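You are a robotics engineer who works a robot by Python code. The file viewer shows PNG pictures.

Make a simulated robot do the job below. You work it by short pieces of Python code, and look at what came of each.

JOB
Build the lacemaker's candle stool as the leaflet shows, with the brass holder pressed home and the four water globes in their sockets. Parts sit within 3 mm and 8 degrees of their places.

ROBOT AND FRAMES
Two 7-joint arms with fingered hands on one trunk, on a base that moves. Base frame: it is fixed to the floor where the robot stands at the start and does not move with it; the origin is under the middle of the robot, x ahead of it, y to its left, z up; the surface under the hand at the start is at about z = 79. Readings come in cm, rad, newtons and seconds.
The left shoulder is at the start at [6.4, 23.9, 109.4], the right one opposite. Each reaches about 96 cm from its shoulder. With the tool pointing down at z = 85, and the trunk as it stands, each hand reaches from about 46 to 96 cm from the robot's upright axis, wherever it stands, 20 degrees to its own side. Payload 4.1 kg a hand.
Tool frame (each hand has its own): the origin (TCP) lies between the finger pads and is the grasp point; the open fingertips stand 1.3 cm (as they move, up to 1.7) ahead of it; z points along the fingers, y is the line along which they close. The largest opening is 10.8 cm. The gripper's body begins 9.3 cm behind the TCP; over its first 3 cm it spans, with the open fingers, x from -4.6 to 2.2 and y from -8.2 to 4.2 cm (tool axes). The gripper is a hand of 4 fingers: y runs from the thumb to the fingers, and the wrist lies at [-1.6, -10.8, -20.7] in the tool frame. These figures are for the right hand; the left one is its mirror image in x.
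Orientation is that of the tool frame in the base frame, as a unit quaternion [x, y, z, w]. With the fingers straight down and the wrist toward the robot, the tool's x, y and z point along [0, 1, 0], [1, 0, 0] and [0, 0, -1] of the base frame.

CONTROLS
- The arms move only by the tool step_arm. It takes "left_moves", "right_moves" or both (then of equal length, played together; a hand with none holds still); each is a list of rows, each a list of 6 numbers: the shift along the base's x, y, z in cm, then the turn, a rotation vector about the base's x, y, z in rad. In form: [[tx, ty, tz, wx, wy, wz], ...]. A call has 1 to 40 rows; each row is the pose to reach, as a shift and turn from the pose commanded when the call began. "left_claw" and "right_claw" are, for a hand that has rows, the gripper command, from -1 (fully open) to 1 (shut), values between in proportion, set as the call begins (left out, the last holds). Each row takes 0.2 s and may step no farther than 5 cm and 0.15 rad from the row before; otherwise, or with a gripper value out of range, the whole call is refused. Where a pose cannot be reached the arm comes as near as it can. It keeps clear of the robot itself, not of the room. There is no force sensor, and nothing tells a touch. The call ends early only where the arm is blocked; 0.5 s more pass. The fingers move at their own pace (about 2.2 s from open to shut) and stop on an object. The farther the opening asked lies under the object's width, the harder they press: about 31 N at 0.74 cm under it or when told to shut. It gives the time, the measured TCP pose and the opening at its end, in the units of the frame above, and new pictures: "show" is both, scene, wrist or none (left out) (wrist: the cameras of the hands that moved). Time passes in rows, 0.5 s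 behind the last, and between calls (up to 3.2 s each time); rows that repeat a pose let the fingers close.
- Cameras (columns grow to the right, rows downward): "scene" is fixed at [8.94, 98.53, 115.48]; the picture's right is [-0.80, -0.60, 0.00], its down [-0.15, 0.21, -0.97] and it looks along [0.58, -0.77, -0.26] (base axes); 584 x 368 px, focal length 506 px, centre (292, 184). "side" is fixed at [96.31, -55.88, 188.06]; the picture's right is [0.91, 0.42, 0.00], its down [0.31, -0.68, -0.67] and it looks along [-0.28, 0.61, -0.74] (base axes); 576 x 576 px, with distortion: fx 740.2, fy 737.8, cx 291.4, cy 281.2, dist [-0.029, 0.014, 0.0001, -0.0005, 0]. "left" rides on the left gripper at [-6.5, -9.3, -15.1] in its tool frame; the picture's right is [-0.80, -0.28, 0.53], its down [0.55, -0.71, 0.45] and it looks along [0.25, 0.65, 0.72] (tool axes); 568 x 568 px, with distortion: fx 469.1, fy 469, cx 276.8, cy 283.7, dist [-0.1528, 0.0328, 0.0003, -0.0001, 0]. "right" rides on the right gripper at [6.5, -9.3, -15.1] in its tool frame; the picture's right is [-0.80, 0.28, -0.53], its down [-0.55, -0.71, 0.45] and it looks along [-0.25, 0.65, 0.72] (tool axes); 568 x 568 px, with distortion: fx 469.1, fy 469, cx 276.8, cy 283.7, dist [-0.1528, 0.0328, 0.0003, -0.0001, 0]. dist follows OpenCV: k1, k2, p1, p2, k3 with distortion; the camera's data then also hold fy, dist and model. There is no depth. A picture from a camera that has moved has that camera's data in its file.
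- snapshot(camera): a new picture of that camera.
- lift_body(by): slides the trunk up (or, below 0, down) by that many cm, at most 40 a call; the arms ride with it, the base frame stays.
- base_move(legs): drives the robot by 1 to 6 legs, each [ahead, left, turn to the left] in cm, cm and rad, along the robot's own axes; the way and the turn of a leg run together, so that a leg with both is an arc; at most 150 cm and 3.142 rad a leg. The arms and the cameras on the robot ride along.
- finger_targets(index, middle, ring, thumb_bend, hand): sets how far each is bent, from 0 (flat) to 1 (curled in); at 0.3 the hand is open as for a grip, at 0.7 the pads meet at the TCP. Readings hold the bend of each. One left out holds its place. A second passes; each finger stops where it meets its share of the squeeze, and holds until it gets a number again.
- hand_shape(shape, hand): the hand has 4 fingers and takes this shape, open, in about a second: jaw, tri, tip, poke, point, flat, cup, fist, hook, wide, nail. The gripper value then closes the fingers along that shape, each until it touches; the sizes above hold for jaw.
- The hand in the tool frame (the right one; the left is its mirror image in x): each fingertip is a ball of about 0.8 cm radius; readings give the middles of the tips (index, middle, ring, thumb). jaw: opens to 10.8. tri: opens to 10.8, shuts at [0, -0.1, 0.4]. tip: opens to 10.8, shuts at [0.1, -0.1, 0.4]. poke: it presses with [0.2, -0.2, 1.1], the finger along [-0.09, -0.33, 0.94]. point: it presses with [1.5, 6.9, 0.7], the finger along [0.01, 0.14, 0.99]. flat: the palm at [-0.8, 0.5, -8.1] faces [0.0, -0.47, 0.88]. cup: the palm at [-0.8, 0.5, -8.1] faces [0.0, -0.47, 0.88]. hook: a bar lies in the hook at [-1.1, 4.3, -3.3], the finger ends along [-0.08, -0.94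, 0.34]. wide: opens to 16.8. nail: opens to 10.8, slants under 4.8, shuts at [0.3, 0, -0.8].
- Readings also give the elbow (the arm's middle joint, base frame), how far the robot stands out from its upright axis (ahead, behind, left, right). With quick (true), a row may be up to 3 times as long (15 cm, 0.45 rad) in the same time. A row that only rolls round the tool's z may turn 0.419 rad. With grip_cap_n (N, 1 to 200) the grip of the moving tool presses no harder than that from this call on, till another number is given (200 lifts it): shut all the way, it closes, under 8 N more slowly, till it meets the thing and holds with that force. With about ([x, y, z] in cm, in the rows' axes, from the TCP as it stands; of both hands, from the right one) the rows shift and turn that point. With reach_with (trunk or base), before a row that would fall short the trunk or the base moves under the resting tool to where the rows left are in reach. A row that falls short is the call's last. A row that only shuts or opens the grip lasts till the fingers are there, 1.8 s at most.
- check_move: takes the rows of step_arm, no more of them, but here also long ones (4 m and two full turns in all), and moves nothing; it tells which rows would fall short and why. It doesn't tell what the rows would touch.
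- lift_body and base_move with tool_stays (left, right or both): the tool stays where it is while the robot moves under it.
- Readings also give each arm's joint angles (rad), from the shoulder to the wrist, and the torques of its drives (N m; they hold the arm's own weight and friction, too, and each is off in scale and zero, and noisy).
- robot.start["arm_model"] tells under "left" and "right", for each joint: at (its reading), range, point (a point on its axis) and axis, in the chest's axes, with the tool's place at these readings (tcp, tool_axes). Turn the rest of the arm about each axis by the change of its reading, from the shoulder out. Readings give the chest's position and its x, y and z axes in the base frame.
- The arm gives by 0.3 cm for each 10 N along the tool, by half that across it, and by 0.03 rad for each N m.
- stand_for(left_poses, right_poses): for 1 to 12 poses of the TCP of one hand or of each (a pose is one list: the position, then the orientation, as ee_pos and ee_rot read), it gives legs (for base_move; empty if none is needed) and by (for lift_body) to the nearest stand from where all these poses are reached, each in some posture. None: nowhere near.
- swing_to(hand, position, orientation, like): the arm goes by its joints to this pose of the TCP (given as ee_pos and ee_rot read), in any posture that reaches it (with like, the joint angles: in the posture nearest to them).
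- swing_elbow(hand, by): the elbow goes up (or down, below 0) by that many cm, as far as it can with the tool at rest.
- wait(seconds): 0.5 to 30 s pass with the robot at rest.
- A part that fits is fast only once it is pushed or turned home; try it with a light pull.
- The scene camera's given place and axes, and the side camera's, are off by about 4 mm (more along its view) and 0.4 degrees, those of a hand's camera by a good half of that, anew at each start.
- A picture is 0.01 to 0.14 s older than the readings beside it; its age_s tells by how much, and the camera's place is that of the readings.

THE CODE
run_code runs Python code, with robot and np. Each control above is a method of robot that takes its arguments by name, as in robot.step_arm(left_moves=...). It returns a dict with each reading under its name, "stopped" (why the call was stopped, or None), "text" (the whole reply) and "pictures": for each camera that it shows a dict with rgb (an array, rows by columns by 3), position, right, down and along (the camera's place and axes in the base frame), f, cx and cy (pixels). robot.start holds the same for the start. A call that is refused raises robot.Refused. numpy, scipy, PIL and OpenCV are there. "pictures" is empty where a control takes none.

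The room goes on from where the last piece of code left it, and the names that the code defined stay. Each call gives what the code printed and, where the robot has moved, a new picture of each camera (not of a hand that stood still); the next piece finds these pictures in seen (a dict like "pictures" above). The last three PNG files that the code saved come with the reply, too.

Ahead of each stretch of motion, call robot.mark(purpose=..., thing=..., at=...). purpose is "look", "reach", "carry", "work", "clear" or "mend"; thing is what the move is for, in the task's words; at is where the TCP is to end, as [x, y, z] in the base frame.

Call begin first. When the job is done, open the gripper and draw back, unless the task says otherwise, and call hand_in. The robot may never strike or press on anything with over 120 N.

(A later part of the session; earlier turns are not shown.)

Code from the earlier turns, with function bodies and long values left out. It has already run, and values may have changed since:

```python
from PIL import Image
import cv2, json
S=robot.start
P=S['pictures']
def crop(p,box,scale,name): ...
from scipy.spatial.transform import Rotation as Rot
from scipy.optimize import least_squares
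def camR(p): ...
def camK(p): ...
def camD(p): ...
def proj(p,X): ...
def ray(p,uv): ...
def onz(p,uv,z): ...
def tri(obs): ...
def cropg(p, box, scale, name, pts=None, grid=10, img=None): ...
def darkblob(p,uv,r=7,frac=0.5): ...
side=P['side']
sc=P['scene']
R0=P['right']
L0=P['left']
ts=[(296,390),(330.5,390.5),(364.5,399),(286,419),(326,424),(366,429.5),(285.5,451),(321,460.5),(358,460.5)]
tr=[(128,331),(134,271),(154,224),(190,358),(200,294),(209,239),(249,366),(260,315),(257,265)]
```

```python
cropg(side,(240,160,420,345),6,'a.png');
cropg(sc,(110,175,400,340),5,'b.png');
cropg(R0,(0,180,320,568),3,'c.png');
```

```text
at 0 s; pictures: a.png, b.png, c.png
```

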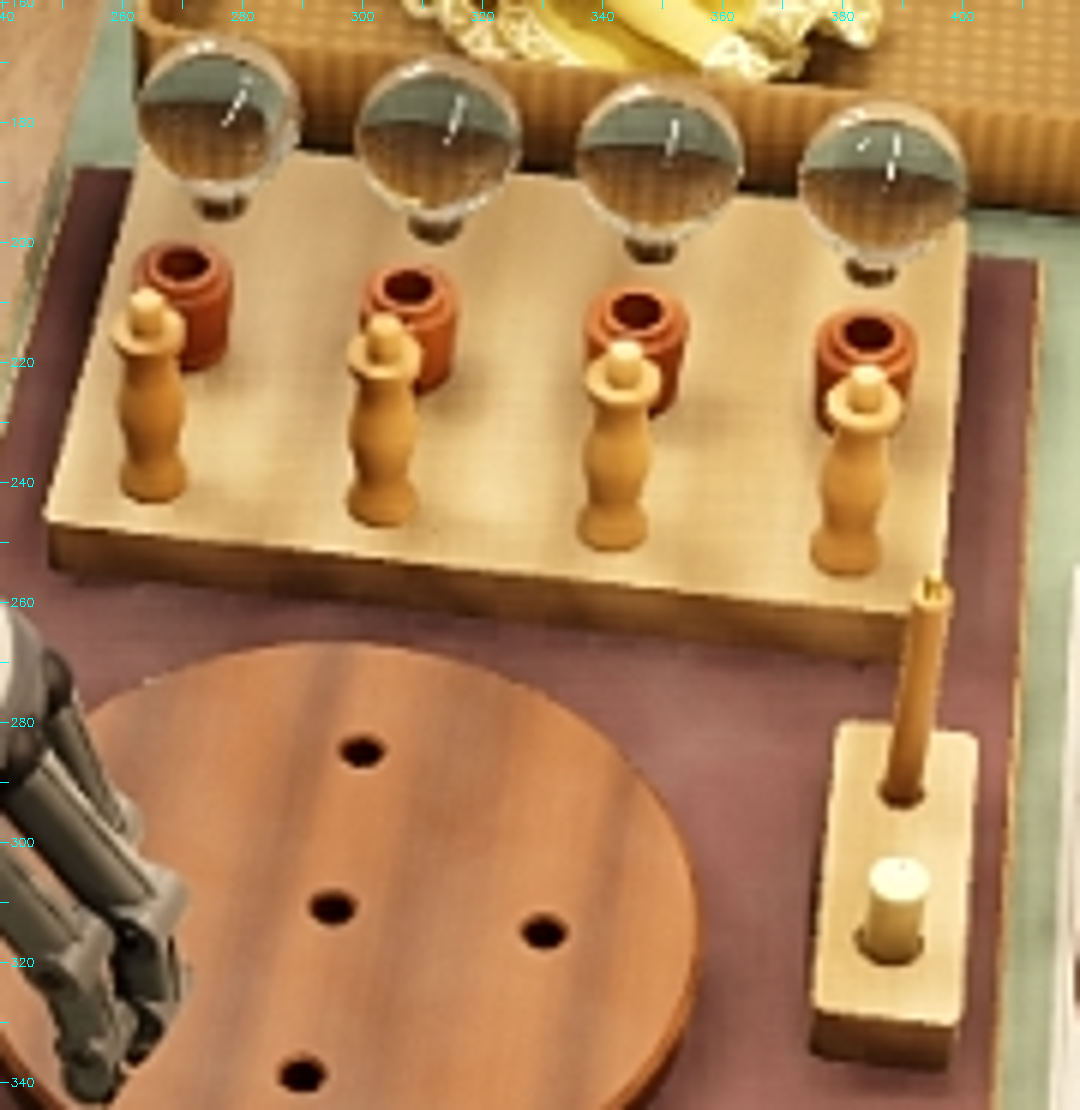

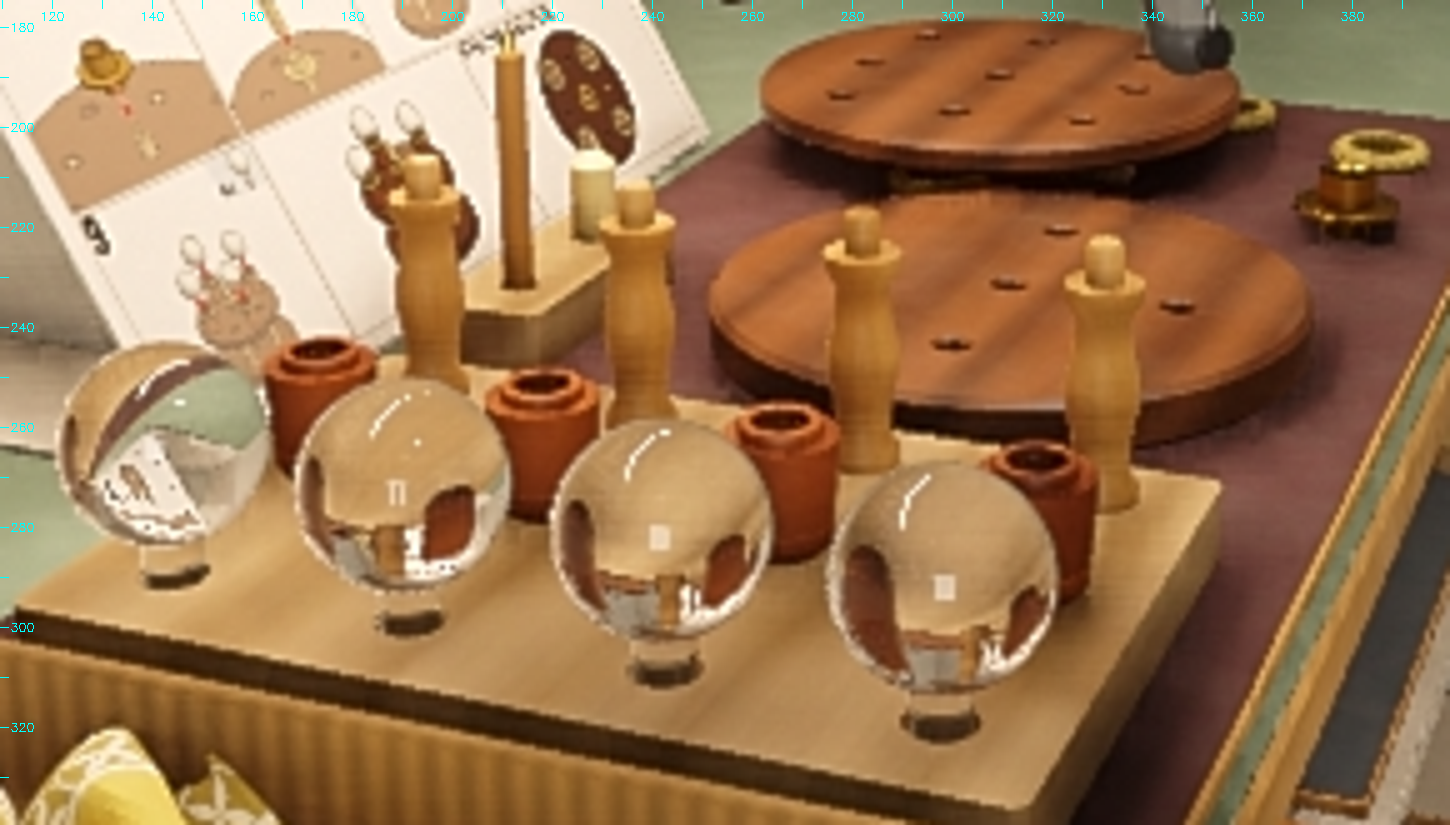

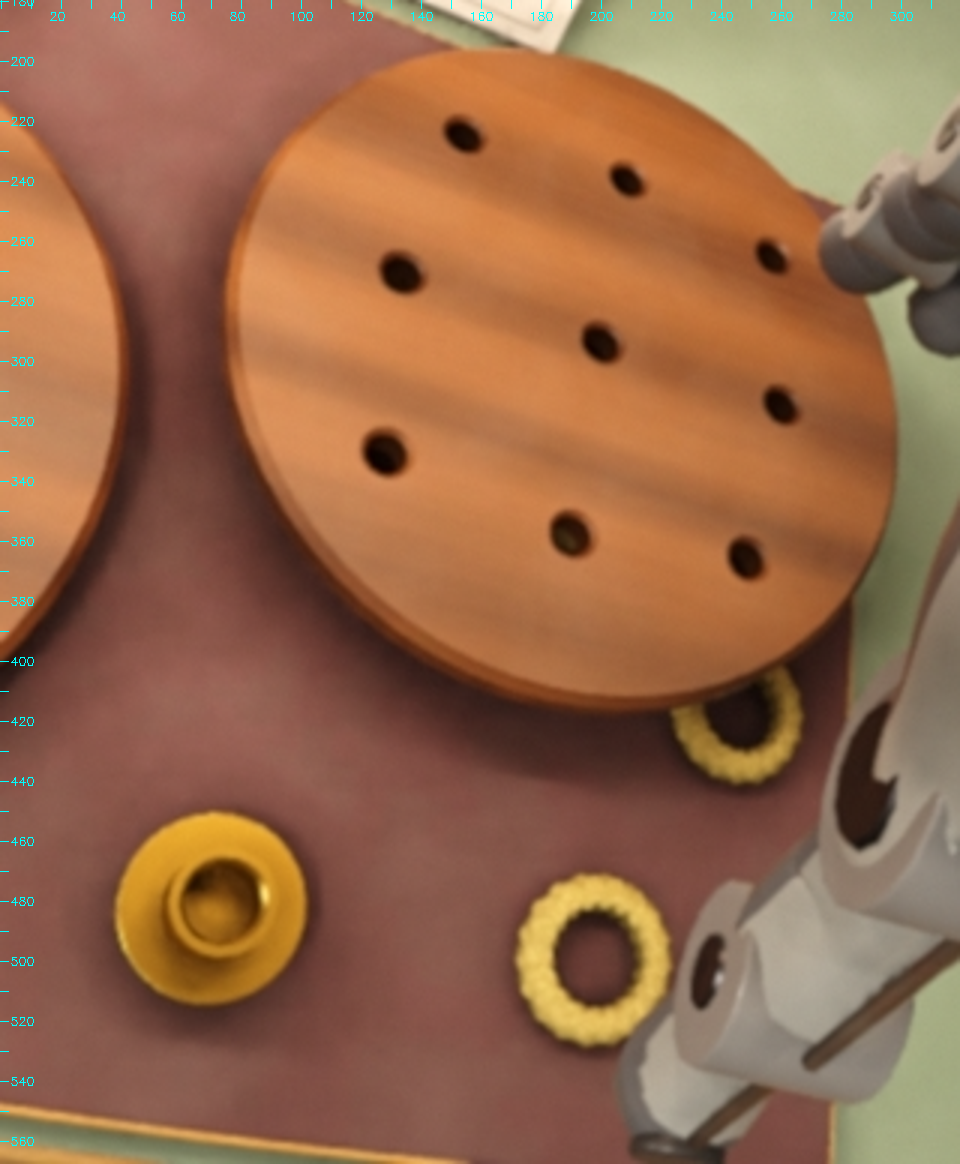

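```python
def uc(o,s,X,Y): return np.array([o[0]+(X+.5)/s-.5,o[1]+(Y+.5)/s-.5])
OBS=[] # (picname, featname, uv, sigma)
PICS={'side0':side,'scene0':sc,'R0':R0,'L0':L0}
CAMOF={'side0':'side','scene0':'scene','R0':'right','L0':'left'}
def add(pic,name,uv,s=0.5): OBS.append((pic,name,np.array(uv,float),s))
o,s=(240,160),6
for i,q in enumerate([(184,264),(407,287),(636,311),(868,335)]): add('side0',f'cup{i}',uc(o,s,*q))
for i,q in enumerate([(146,299),(383,325),(624,351),(868,377)]): add('side0',f'leg{i}',uc(o,s,*q))
for i,q in enumerate([(219,117),(438,136),(660,159),(883,181)]): add('side0',f'glo{i}',uc(o,s,*q))
for n,q in zip(['bL','bC','bF','bR'],[(362,751),(333,908),(544,932),(302,1075)]): add('side0',n,darkblob(side,uc(o,s,*q)),0.3)
for n,q in zip(['rodsh','rodhole','cantop','canhole'],[(931,596),(902,793),(899,877),(891,944)]): add('side0',n,uc(o,s,*q),0.7)
o,s=(280,100),4
for i,q in zip([3,2,1,0],[(93,398),(283,540),(527,726),(842,970)]): add('L0',f'cup{i}',uc(o,s,*q))
for i,q in zip([3,2,1,0],[(199,97),(416,205),(702,351),(1078,557)]): add('L0',f'leg{i}',uc(o,s,*q))
o,s=(360,0),5
for n,q in zip(['bF','bL','rodsh','rodhole','cantop','canhole'],[(880,422),(965,771),(108,188),(265,515),(410,222),(448,333)]): add('L0',n,uc(o,s,*q),0.7)
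o,s=(230,200),4
for i,q in zip([2,1,0],[(236,395),(443,617),(716,903)]): add('L0',f'glo{i}',uc(o,s,*q),1.0)
o,s=(110,175),5
for i,q in zip([3,2,1,0],[(321,349),(543,383),(780,421),(1040,459)]): add('scene0',f'cup{i}',uc(o,s,*q))
for i,q in zip([3,2,1,0],[(423,159),(637,185),(863,211),(1105,240)]): add('scene0',f'leg{i}',uc(o,s,*q))
for i,q in zip([3,2,1,0],[(163,443),(403,485),(662,529),(943,576)]): add('scene0',f'glo{i}',uc(o,s,*q))
for n,q in zip(['bL','bC','bN','bR'],[(951,344),(1008,284),(1177,305),(1060,231)]): add('scene0',n,uc(o,s,*q))
for n,q in zip(['t2','t5','t8','t1','t4','t7','t0','t3'],[(841,95),(870,62),(928,35),(954,110),(999,75),(1042,42),(1083,120),(1133,90)]): add('scene0',n,uc(o,s,*q))
for n,q in zip(['cantop','rodsh','rodhole'],[(593,158),(510,55),(518,284)]): add('scene0',n,uc(o,s,*q),0.7)
for i,(a,b) in enumerate(zip(ts,tr)):
    add('side0',f't{i}',darkblob(side,a),0.3); add('R0',f't{i}',darkblob(R0,b,11),0.4)
o,s=(0,180),3
add('R0','holtop',uc(o,s,218,902),0.7); add('R0','holdish',uc(o,s,212,908),0.7); add('R0','ring0',uc(o,s,594,959),0.7)
o,s=(160,330),4.5
add('side0','holtop',uc(o,s,299,209),0.7); add('side0','holdish',uc(o,s,300,231),0.7); add('side0','ring0',uc(o,s,254,486),0.7)
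o,s=(110,175),5
add('scene0','holtop',uc(o,s,1347,170),1); add('scene0','holdish',uc(o,s,1347,205),1); add('scene0','ring0',uc(o,s,1380,150),0.7)
CAL={k:np.zeros(6) for k in ['side','scene','left','right']}
def corr(p,c):
    R=camR(p); q=dict(p)
    q['position']=np.array(p['position'])+c[:3]@R
    R2=Rot.from_rotvec(c[3:]).as_matrix()@R
    q['right'],q['down'],q['along']=R2
    return q
def BA(extra=None,verbose=True):
    names=sorted({n for _,n,_,_ in OBS if sum(1 for o in OBS if o[1]==n)>=2})
    X0=[tri([(corr(PICS[p],CAL[CAMOF[p]]),uv) for p,n2,uv,_ in OBS if n2==n])[0] for n in names]
    cams=list(CAL)
    x0=np.r_[np.concatenate([CAL[c] for c in cams]),np.ravel(X0)]
    byp={}
    for p,n,uv,s in OBS:
        if n in names: byp.setdefault(p,[]).append((names.index(n),uv,s))
    def f(x):
        C=dict(zip(cams,x[:24].reshape(4,6)));X=x[24:].reshape(-1,3);r=[]
        for p,l in byp.items():
            q=corr(PICS[p],C[CAMOF[p]])
            r.append(((proj(q,X[[a for a,_,_ in l]])-np.array([u for _,u,_ in l]))/np.array([s for _,_,s in l])[:,None]).ravel())
        for c in cams:
            k=1 if c in('side','scene') else 0.55
            r.append(C[c]/(k*np.array([.3,.3,.5,.005,.005,.005])))
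        if extra: r.append(extra(dict(zip(names,X))))
        return np.concatenate(r)
    r=least_squares(f,x0,loss='soft_l1',f_scale=2)
    for c,v in zip(cams,r.x[:24].reshape(4,6)): CAL[c]=v
    X=dict(zip(names,r.x[24:].reshape(-1,3)))
    if verbose:
        print('rms',np.sqrt(np.mean(r.fun**2)))
        for c in cams: print(c,CAL[c][:3],np.degrees(CAL[c][3:]))
    return X
def level(X):
    r=[]
    for g in [[f't{i}' for i in range(9)],[f'cup{i}' for i in range(4)],[f'leg{i}' for i in range(4)],['bL','bC','bF','bR']]:
        z=np.array([X[n][2] for n in g if n in X]); r+=list((z-z.mean())/0.03)
    return np.array(r)
X=BA(level)
for n in X: print(n,X[n])
```

```text
rms 0.2979648331220008
side [ 0.08 -0.08  0.04] [-0.08 -0.11  0.16]
scene [-0.2  -0.08 -0.17] [ 0.06  0.21 -0.01]
left [ 0.04 -0.03 -0.07] [-0.   -0.04  0.1 ]
right [-0.02  0.07  0.04] [ 0.06 -0.01 -0.07]
bC [60.37 24.26 82.18]
bF [66.65 26.1  82.19]
bL [58.5  30.55 82.18]
bR [62.27 17.95 82.18]
canhole [76.52 30.07 82.31]
cantop [76.42 30.04 85.52]
cup0 [45.24 44.74 86.46]
cup1 [52.7  46.95 86.46]
cup2 [60.16 49.13 86.47]
cup3 [67.63 51.31 86.47]
glo0 [43.08 52.18 86.51]
glo1 [50.5  54.43 86.54]
glo2 [57.98 56.61 86.53]
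glo3 [65.41 58.82 86.56]
holdish [55.86  5.49 81.31]
holtop [55.82  5.58 82.74]
leg0 [47.07 38.54 90.68]
leg1 [54.52 40.7  90.67]
leg2 [61.95 42.91 90.67]
leg3 [69.41 45.08 90.66]
ring0 [59.32 -4.6  80.5 ]
rodhole [74.78 35.97 82.46]
rodsh [74.74 35.98 91.49]
t0 [68.05  7.65 83.37]
t1 [73.38 10.05 83.38]
t2 [79.12 10.92 83.37]
t3 [68.93  1.89 83.36]
t4 [75.24  3.75 83.37]
t5 [81.52  5.61 83.37]
t6 [71.37 -3.41 83.37]
t7 [77.1  -2.56 83.37]
t8 [82.37 -0.16 83.37]
at 0 s; pictures: none, as the robot has not moved
```

```python
def C(name): return corr(PICS[name],CAL[CAMOF[name]])
def circ(c,r,z=None,n=48):
    a=np.linspace(0,2*np.pi,n,endpoint=False)
    z=c[2] if z is None else z
    return np.c_[c[0]+r*np.cos(a),c[1]+r*np.sin(a),np.full(n,z)]
def rad_from(p,uvs,c,z): 
    Q=onz(p,uvs,z); return np.linalg.norm(Q[:,:2]-np.array(c)[:2],axis=1)
Ls,Rs,Ss,Ns=C('L0'),C('R0'),C('side0'),C('scene0')
# mat corners
print('mat',tri([(Ss,uc((160,330),4.5,48,682)),(Ns,uc((100,160),4,1260,160))]))
print('rack corner',tri([(Ss,uc((240,160),6,45,518)),(Ns,uc((110,175),5,1220,482))]))
print('rack corner2',tri([(Ls,np.array([432,503.])),(Ns,uc((110,175),5,1028,806))]))
pts=[]
for i in range(4):
    c=X[f'leg{i}']
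    pts+= [circ(c,0.5,n=16),circ(c,1.15,c[2]-1.2,n=24),circ(c,1.1,82.3,n=24)]
    c=X[f'cup{i}']
    pts+= [circ(c,0.85,n=24),circ(c,1.25,n=24),circ(c,1.7,c[2]-0.6,n=24),circ(c,1.7,82.3,n=24)]
pts+=[circ(X['bC'],11.3,n=150),circ(X['bC'],11.5,79.8,n=150),circ(X['bL'],0.65,n=16),circ(X['bF'],0.65,n=16)]
pts=np.vstack(pts)
cropg(Ls,(280,100,568,400),4,'a.png',proj(Ls,pts));
cropg(Ns,(150,190,390,310),6,'b.png',proj(Ns,pts));
pts2=np.vstack([circ(X['t4'],11,n=150),circ(X['t4'],11,81.9,n=150),circ(X['holdish'],2.3),circ(X['holtop'],1.2),circ(X['holtop'],0.9),circ(X['ring0'],2.2),circ(X['ring0'],1.3)]+[circ(X[f't{i}'],0.65,n=12) for i in range(9)])
cropg(Rs,(0,180,320,568),3,'c.png',proj(Rs,pts2));
```

```text
mat (array([ 56.36, -14.26,  79.93]), array([-0.04, -0.  , -0.06,  0.01]))
rack corner (array([44.69, 35.43, 82.45]), array([ 0.24, -0.01,  0.18,  0.01]))
rack corner2 (array([38.85, 53.95, 82.36]), array([-1.24, -0.97,  2.67,  0.82]))
at 0 s; pictures: a.png, b.png, c.png
```

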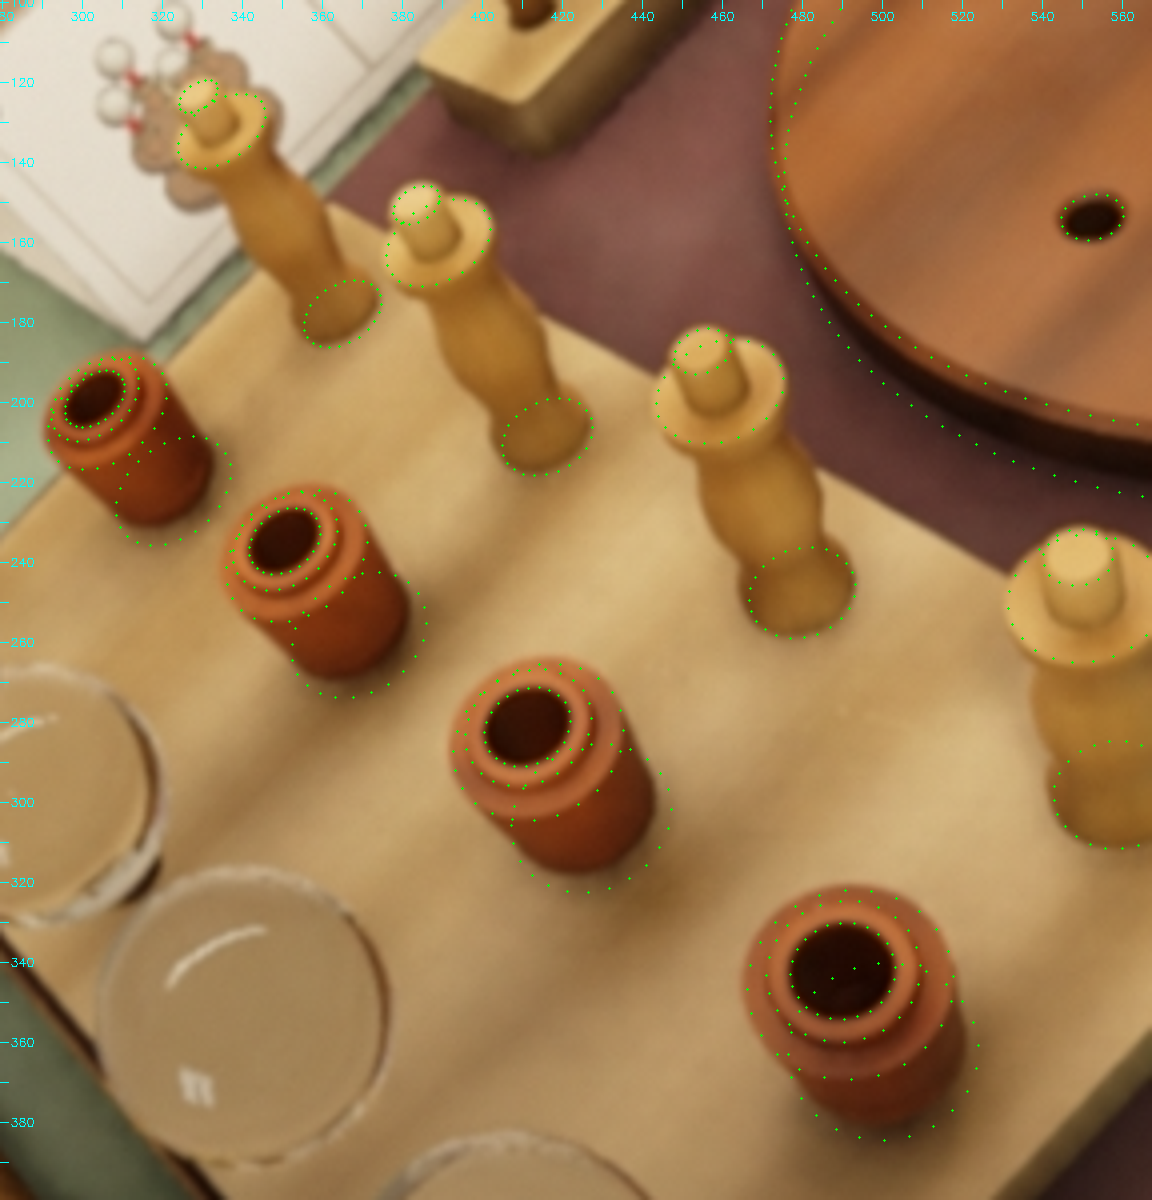

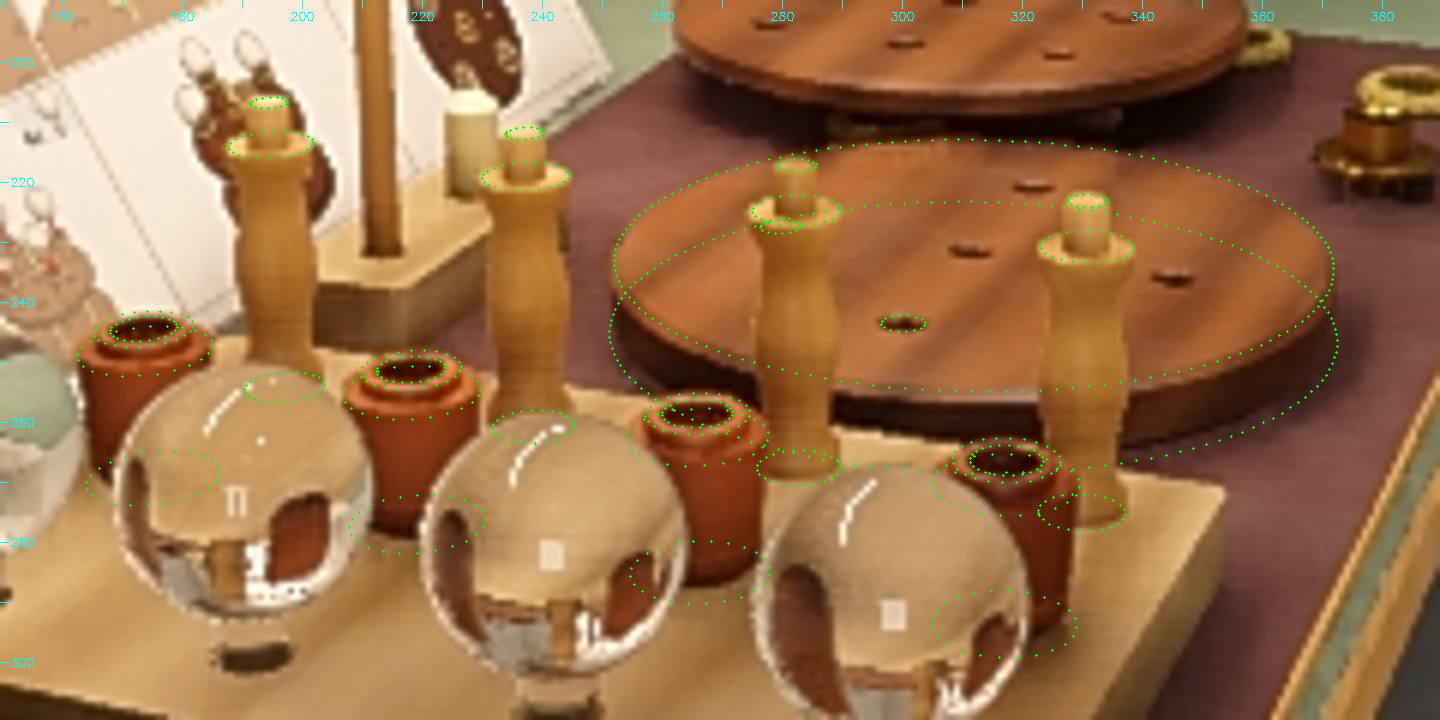

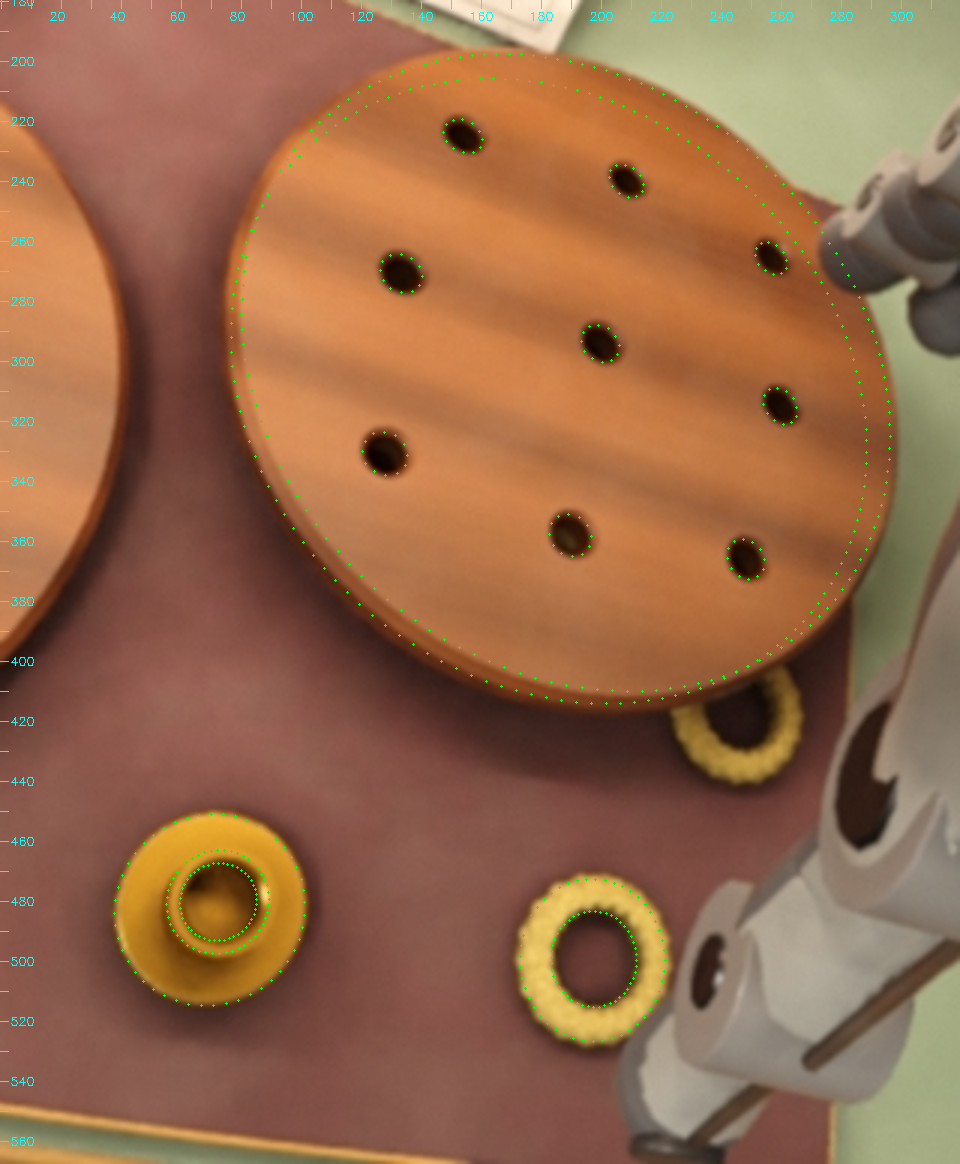

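```python
# leaflet corners
TL=uc((50,80),5,55,160);TR=uc((50,80),5,718,65);BR=uc((50,80),5,1010,608)
print('BR',tri([(Ns,BR),(Rs,uc((0,0),4,738,786)),(Ss,np.array([411.5,433.]))]))
brp=tri([(Ns,BR),(Rs,uc((0,0),4,738,786))])[0]
ang=np.arctan2(*(X['bF']-X['bC'])[[1,0]]);print(np.degrees(ang),np.degrees(np.arctan2(*(X['leg3']-X['leg0'])[[1,0]])),np.degrees(np.arctan2(*(X['t5']-X['t3'])[[1,0]])),np.degrees(np.arctan2(*(X['bL']-X['bR'])[[1,0]]))-90)
A0=np.radians(16.45)
e1=np.array([np.cos(A0),np.sin(A0),0]);e2=np.array([-np.sin(A0),np.cos(A0),0]);ez=np.array([0,0,1.])
def TF(p): p=np.array(p); return np.array([p@e1,p@e2,p[...,2]]).T
for n in X: print(n,TF(X[n]))
print('BR table',TF(brp))
blp=onz(Ls,uc((120,0),3,592,555),brp[2])[0];print('BL',TF(blp))
# TR corner: on the ray with e2 same as BR
d=ray(Ns,TR)[0];t=(brp@e2-Ns['position']@e2)/(d@e2);trp=Ns['position']+t*d;print('TR',TF(trp))
d=ray(Ns,TL)[0];t=(blp@e2-Ns['position']@e2)/(d@e2);tlp=Ns['position']+t*d;print('TL',TF(tlp))
def rectify(p,W=1300,H=1000):
    a,b=np.meshgrid(np.linspace(0,1,W),np.linspace(0,1,H))
    Q=(tlp*(1-a[...,None])+trp*a[...,None])*(1-b[...,None])+(blp*(1-a[...,None])+brp*a[...,None])*b[...,None]
    uv=proj(p,Q.reshape(-1,3)).reshape(H,W,2).astype(np.float32)
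    return cv2.remap(p['rgb'],uv[...,0],uv[...,1],cv2.INTER_CUBIC)
Image.fromarray(rectify(Ns)).save('a.png')
g=(255*(sc['rgb']/255.)**0.5).astype(np.uint8)
cropg(Ns,(255,175,400,230),9,'b.png',img=g);
# shelf edge
for uv in [(462,0),(463,570)]:
    print([TF(onz(Ss,uv,z)[0]) for z in (120,130,140)])
print('table front',TF(onz(Ss,[(141,575),(276,95)],79.5)))
```

```text
BR (array([88.12, 10.19, 79.8 ]), array([-0.61, -0.33, -0.05,  0.13, -0.26,  0.11]))
16.29939270710301 16.30589945175278 16.442335009878466 16.656673761136815
bC [64.77  6.17 82.18]
bF [71.32  6.16 82.19]
bL [64.76 12.73 82.18]
bR [64.8  -0.42 82.18]
canhole [81.9   7.17 82.31]
cantop [81.8   7.17 85.52]
cup0 [56.06 30.1  86.46]
cup1 [63.84 30.11 86.46]
cup2 [71.61 30.08 86.47]
cup3 [79.39 30.06 86.47]
glo0 [56.09 37.84 86.51]
glo1 [63.85 37.9  86.54]
glo2 [71.64 37.87 86.53]
glo3 [79.39 37.88 86.56]
holdish [ 55.13 -10.55  81.31]
holtop [ 55.11 -10.46  82.74]
leg0 [56.06 23.63 90.68]
leg1 [63.81 23.6  90.67]
leg2 [71.56 23.61 90.67]
leg3 [79.34 23.58 90.66]
ring0 [ 55.59 -21.21  80.5 ]
rodhole [81.91 13.33 82.46]
rodsh [81.87 13.34 91.49]
t0 [ 67.43 -11.93  83.37]
t1 [ 73.23 -11.14  83.38]
t2 [ 78.97 -11.93  83.37]
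t3 [ 66.64 -17.7   83.36]
t4 [ 73.22 -17.71  83.37]
t5 [ 79.77 -17.71  83.37]
t6 [ 67.49 -23.48  83.37]
t7 [ 73.22 -24.29  83.37]
t8 [ 78.96 -23.48  83.37]
BR table [ 87.36 -15.17  79.83]
BL [86.96 26.49 79.83]
TR [102.1  -15.17 105.53]
TL [102.28  26.49 105.61]
[array([ 89.35,  55.96, 120.  ]), array([ 87.48,  35.88, 130.  ]), array([ 85.6,  15.8, 140. ])]
[array([ 88.72, -53.26, 120.  ]), array([ 86.94, -57.3 , 130.  ]), array([ 85.16, -61.34, 140.  ])]
table front [[ 49.46 -44.56  79.5 ]
 [ 49.34  78.77  79.5 ]]
at 0 s; pictures: a.png, b.png
```

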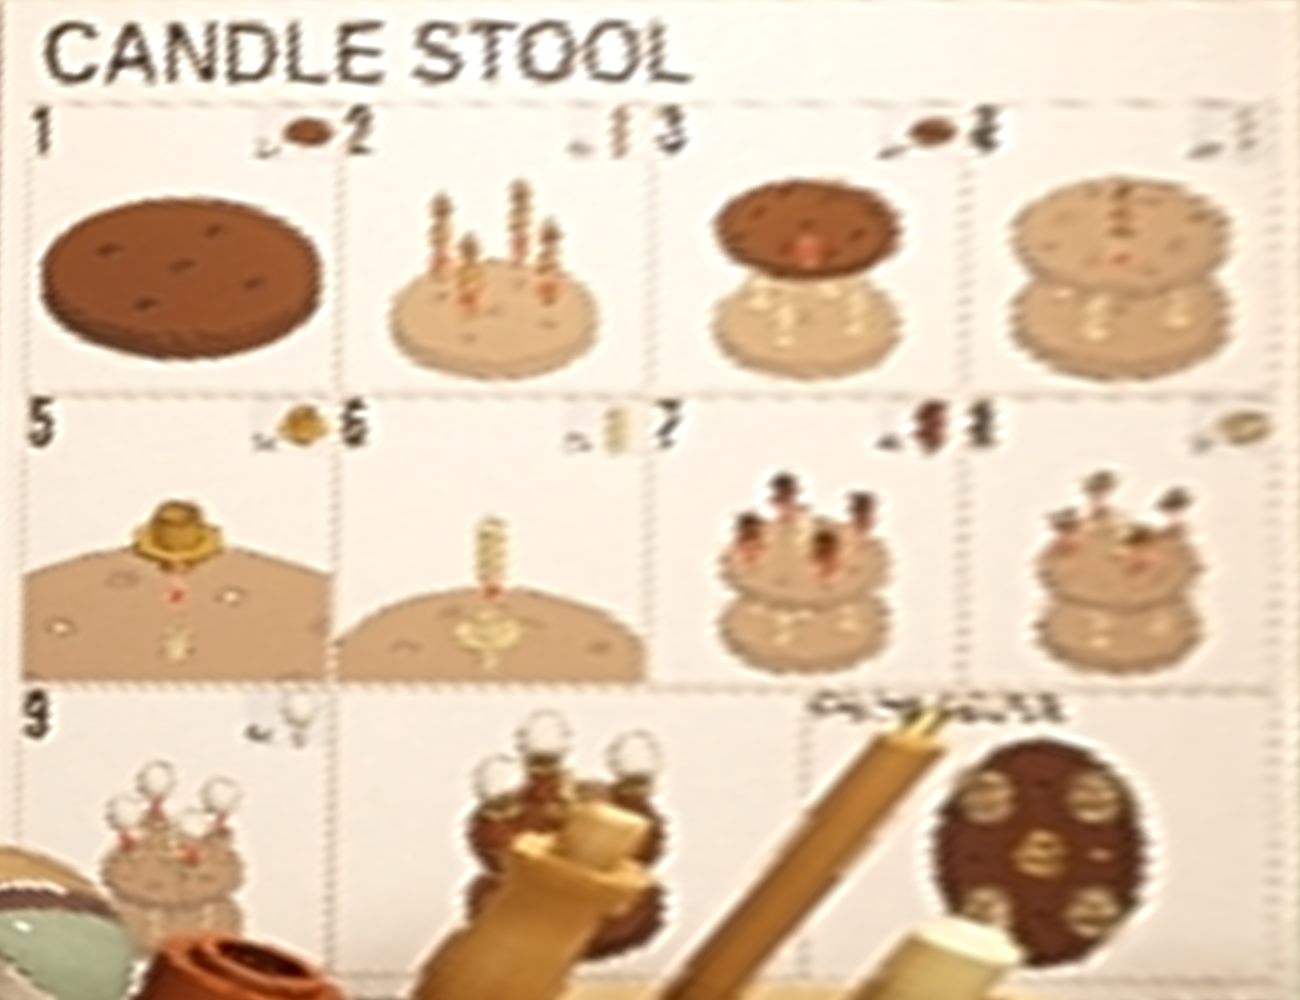

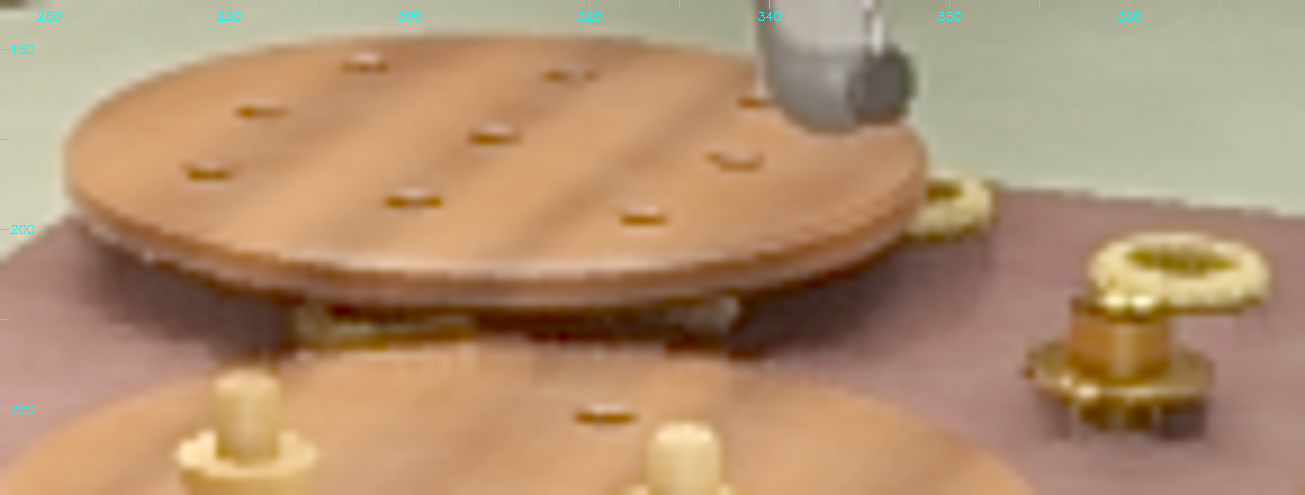

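```python
from scipy.spatial.transform import Slerp
def W(a,b,z): return a*e1+b*e2+z*ez     # table frame -> base
Rdown=Rot.from_matrix(np.array([[0,1,0],[1,0,0],[0,0,-1.]]).T)
def YAW(deg): return Rot.from_euler('z',A0+np.radians(deg))*Rdown   # yaw relative to the table
CMD={h:[np.array(S[h+'_ee_pos'],float),Rdown] for h in('left','right')}
LAST=dict(S)
def meas(h): return np.array(LAST[h+'_ee_pos'],float),Rot.from_quat(LAST[h+'_ee_rot'])
def plan(h,wps,acc=1.6,start=None):
    # wps: list of (pos,R or None,vmax cm/row,blend cm); returns list of poses
    p0,r0=CMD[h] if start is None else start
    Ps=[np.array(p0,float)];Rs_=[r0];V=[];B=[0]
    for w in wps:
        Ps.append(np.array(w[0],float));Rs_.append(Rs_[-1] if w[1] is None else w[1]);V.append(w[2]);B.append(w[3] if len(w)>3 else 0)
    n=len(V);Ls_=[np.linalg.norm(Ps[i+1]-Ps[i]) for i in range(n)]
    def lin(i,t): return Ps[i]+(Ps[i+1]-Ps[i])*t
    b=[0]+[min(B[i],Ls_[i-1]*(0.98 if i==1 else 0.5),Ls_[i]*(0.98 if i==n-1 else 0.5)) for i in range(1,n)]+[0]
    pts=[];us=[];vs=[]
    for i in range(n):
        L=max(Ls_[i],1e-6);t0=b[i]/L;t1=1-b[i+1]/L
        for t in np.linspace(t0,t1,60): pts.append(lin(i,t));us.append(i+t);vs.append(V[i])
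        if i<n-1 and b[i+1]>0:
            t2=b[i+1]/max(Ls_[i+1],1e-6);a_,c_=lin(i,t1),lin(i+1,t2)
            for s in np.linspace(0,1,30)[1:-1]:
                pts.append((1-s)**2*a_+2*s*(1-s)*Ps[i+1]+s*s*c_);us.append((1-s)**2*(i+t1)+2*s*(1-s)*(i+1)+s*s*(i+1+t2));vs.append(V[i]*(1-s)+V[i+1]*s)
    pts=np.array(pts);us=np.clip(us,0,n);vs=np.array(vs,float)
    sl=Slerp(np.arange(n+1),Rot.concatenate(Rs_));rr=sl(us)
    ds=np.maximum(np.linalg.norm(np.diff(pts,axis=0),axis=1),(rr[1:]*rr[:-1].inv()).magnitude()*33)+1e-9
    v=vs.copy();v[0]=min(v[0],0.5);v[-1]=min(v[-1],0.25)
    for i in range(1,len(v)): v[i]=min(v[i],np.sqrt(v[i-1]**2+2*acc*ds[i-1]))
    for i in range(len(v)-2,-1,-1): v[i]=min(v[i],np.sqrt(v[i+1]**2+2*acc*0.7*ds[i]))
    T=np.r_[0,np.cumsum(ds/((v[1:]+v[:-1])/2))];N=max(1,int(np.ceil(T[-1]-1e-6)))
    tt=np.arange(1,N+1)*T[-1]/N
    pp=np.c_[[np.interp(tt,T,pts[:,k]) for k in range(3)]].T;uu=np.clip(np.interp(tt,T,us),0,n)
    return [(pp[k],sl(uu[k])) for k in range(N)]
def rows(h,poses):
    p0,r0=CMD[h]
    return [[float(x) for x in np.r_[p-p0,(r*r0.inv()).as_rotvec()]] for p,r in poses]
def claw(gap): return float(np.clip(1-2*gap/10.8,-1,1))
def report(hs=('left','right')):
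    for h in hs:
        p,r=meas(h)
        print(h,'table',TF(p),'err',TF(p-CMD[h][0]),'rot err deg',np.degrees(TF((r*CMD[h][1].inv()).as_rotvec())),'gap',LAST[h+'_finger_gap'])
        print('   tips',LAST[h+'_fingertips'],'torq',LAST[h+'_joint torques'])
def go(left=None,right=None,lgap=None,rgap=None,cap=None,show=None,quiet=False):
    global LAST
    n=max(len(left or []),len(right or []));kw={}
    assert n<=40,n
    for h,ps,g in(('left',left,lgap),('right',right,rgap)):
        if ps:
            kw[h+'_moves']=rows(h,list(ps)+[ps[-1]]*(n-len(ps)))
            if g is not None: kw[h+'_claw']=claw(g)
    if cap is not None: kw['grip_cap_n']=cap
    if show: kw['show']=show
    r=robot.step_arm(**kw);LAST=dict(LAST,**r)
    for h,ps in(('left',left),('right',right)):
        if ps: CMD[h]=[np.array(ps[-1][0]),ps[-1][1]]
    if r['stopped']: print('STOPPED',r['stopped'],r['text'])
    if not quiet: print('t',r['t'],'rows',n);report([h for h,ps in(('left',left),('right',right)) if ps])
    if r['stopped']: raise RuntimeError('stopped')
    return r
def hold(h,n=1): return [(CMD[h][0].copy(),CMD[h][1])]*n
def chk(h,poses):
    r=robot.check_move(**{h+'_moves':rows(h,poses)});print(r['text'][:600])
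chk('left',[(W(56,23.6,94),YAW(0)),(W(56,23.6,88),YAW(0)),(W(64.8,-0.4,92),YAW(0)),(W(64.8,-0.4,87),YAW(0)),(W(79.3,23.6,88),YAW(0)),(W(81.9,13.3,88),YAW(0)),(W(81.9,7,84.5),YAW(0))][:2])
chk('right',[(W(73.2,-30.5,93),YAW(0)),(W(73.2,-30,83.3),YAW(0))])
chk('left',[(W(79.3,23.6,88),YAW(0)),(W(81.9,13.3,88),YAW(0)),(W(81.9,7,84.5),YAW(0)),(W(79.4,37.9,87),YAW(0))])
```

```text
every row is in reach
left fingertips at the last pose, as now bent (base frame): [[53.0, 39.2, 87.6], [52.5, 41.1, 87.6], [52.0, 42.8, 88.0], [40.8, 37.3, 87.8]]
every row is in reach
right fingertips at the last pose, as now bent (base frame): [[84.1, -5.5, 83.0], [84.8, -7.3, 83.0], [85.3, -9.0, 83.4], [72.9, -10.5, 83.2]]
every row is in reach
left fingertips at the last pose, as now bent (base frame): [[71.4, 59.6, 86.6], [70.9, 61.4, 86.6], [70.4, 63.2, 87.0], [59.2, 57.7, 86.8]]
at 0 s; pictures: scene, side
```

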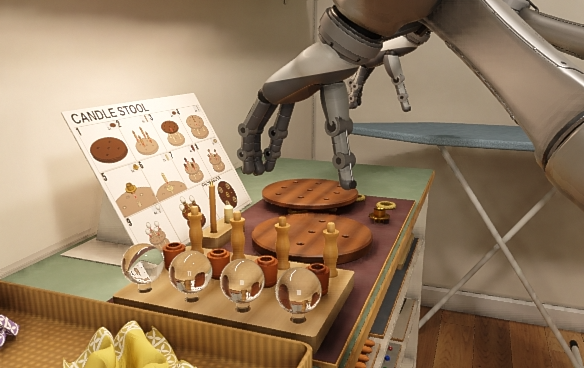

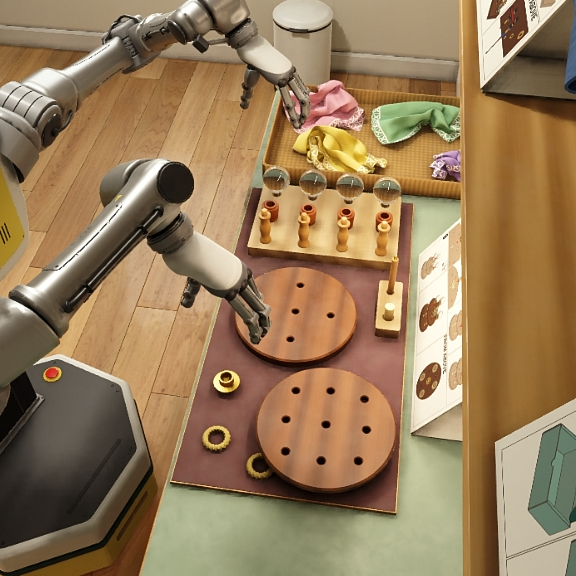

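```python
robot.mark(purpose='reach',thing='first leg',at=list(W(56.0,23.63,93.5)))
r=robot.hand_shape(shape='tri',hand='left');LAST.update(r)
print(r['left_fingertips'],r['left_bend'])
r=go(left=plan('left',[(W(56.0,23.63,93.5),YAW(0),3.5)]),right=plan('right',[(W(73.2,-30.6,94),YAW(0),3.5)]),lgap=4.6)
print(r['text'])
```

```text
[[-1.0, 6.1, 0.41], [0.99, 6.22, 0.37], [2.75, -0.91, -5.69], [0.7, -6.15, 0.2]] [0.3, 0.3, 0.94, 0.31]
t 4.3 rows 10
left table [55.87 23.67 93.53] err [-0.13  0.04  0.03] rot err deg [0.12 0.23 0.06] gap 4.63
   tips [[-0.9, 3.02, 0.44], [0.92, 3.03, 0.36], [2.63, -0.72, -6.01], [0.31, -3.1, 0.28]] torq [9.14, 6.1, 8.11, -1.73, -1.2, 0.01, -0.06]
right table [ 73.13 -30.61  94.2 ] err [-0.07 -0.01  0.2 ] rot err deg [-0.23  0.11 -0.03] gap 10.79
   tips [[0.89, 6.14, 0.44], [-1.05, 6.18, 0.44], [-2.81, 6.17, 0.04], [-0.71, -6.15, 0.23]] torq [29.51, 11.19, 9.37, -0.64, 0.38, -0.73, -0.09]
t: 4.3
left_ee_pos: [46.88, 38.52, 93.53]
left_ee_rot: [0.598, 0.801, -0.001, -0.002]
left_finger_gap: 4.63
left_shape: tri
left_bend: [0.53, 0.53, 0.95, 0.53]
left_fingertips: [[-0.9, 3.02, 0.44], [0.92, 3.03, 0.36], [2.63, -0.72, -6.01], [0.31, -3.1, 0.28]]
left_joint angles: [-0.997, 1.963, 0.848, 2.525, 0.935, -1.096, 1.585]
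left_joint torques: [9.14, 6.1, 8.11, -1.73, -1.2, 0.01, -0.06]
left_elbow: [11.24, 59.21, 122.35]
right_ee_pos: [78.81, -8.65, 94.2]
right_ee_rot: [0.599, 0.801, -0.002, 0.001]
right_finger_gap: 10.79
right_shape: jaw
right_bend: [0.3, 0.3, 0.3, 0.3]
right_fingertips: [[0.89, 6.14, 0.44], [-1.05, 6.18, 0.44], [-2.81, 6.17, 0.04], [-0.71, -6.15, 0.23]]
right_joint angles: [1.489, 0.737, -1.171, 1.134, -1.84, 1.089, -2.677]
right_joint torques: [29.51, 11.19, 9.37, -0.64, 0.38, -0.73, -0.09]
right_elbow: [45.08, -37.07, 113.47]
left joints allow a turn about the tool's z of: [4.189, 0.0]
right joints allow a turn about the tool's z of: [1.745, -0.175]
trunk travel left (down, up): [-60.0, 34.0]
robot x, y, heading: [-0.16, -0.09, 0.001]
stands out: [87.1, 28.9, 67.8, 44.1]
chest position: [0.43, 0.11, 109.06]
chest axes: [[1.0, 0.0, -0.0037], [0.0, 1.0, -0.0011], [0.0037, 0.0011, 1.0]]
at 4 s; pictures: scene, right, left, side
```

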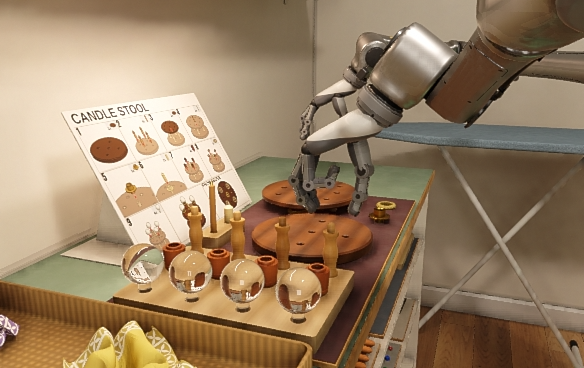

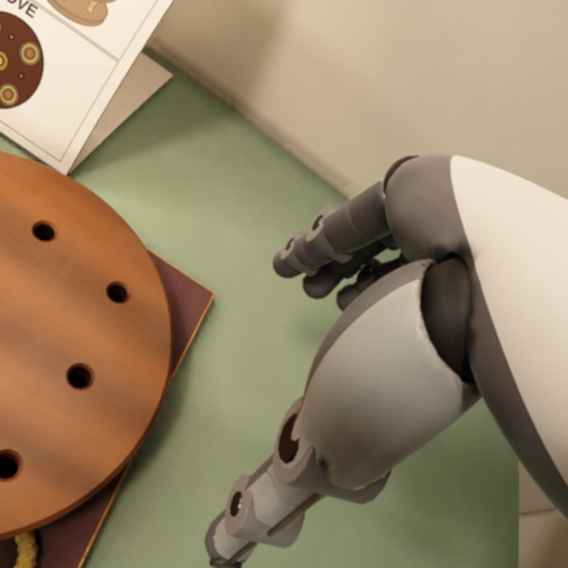

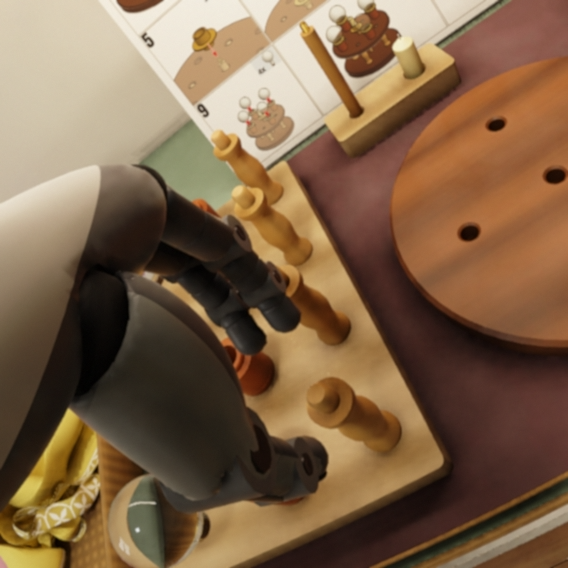

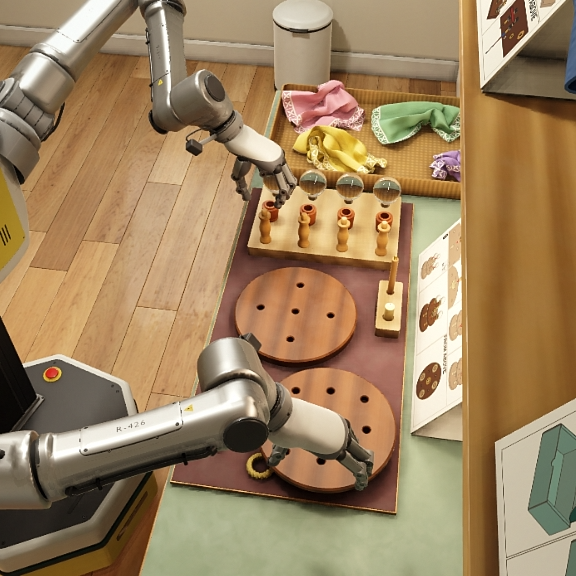

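```python
def keep(tag):
    for cam,k in(('left','L'),('right','R'),('side','side'),('scene','scene')):
        if cam in seen:
            PICS[k+tag]=seen[cam];CAMOF[k+tag]=cam
print(seen.keys());keep('1')
L1,R1=C('L1'),C('R1')
pts=[]
for i in range(4):
    c=X[f'leg{i}']
    pts+= [circ(c,0.5,n=16),circ(c,1.15,c[2]-1.2,n=24),circ(c,1.1,82.42,n=24)]
pts+=[circ(X['bC'],11.3,n=150)]+[circ(X[n],0.65,n=16) for n in('bL','bF','bC')]
pts=np.vstack(pts)
cropg(L1,(260,250,460,500),5,'a.png',proj(L1,pts));
cropg(L1,(440,100,568,260),7,'b.png',proj(L1,pts));
pts2=np.vstack([circ(X['t4'],11.2,n=150)]+[circ(X[f't{i}'],0.65,n=12) for i in range(9)])
cropg(R1,(0,200,200,500),4,'c.png',proj(R1,pts2));
chk('left',[(W(56.06,23.63,87.8),YAW(0))])
```

```text
dict_keys(['scene', 'right', 'left', 'side'])
every row is in reach
left fingertips at the last pose, as now bent (base frame): [[50.2, 38.5, 87.4], [49.6, 40.3, 87.4], [45.6, 40.9, 93.9], [43.9, 37.9, 87.6]]
at 4 s; pictures: scene, side, a.png, b.png, c.png
```

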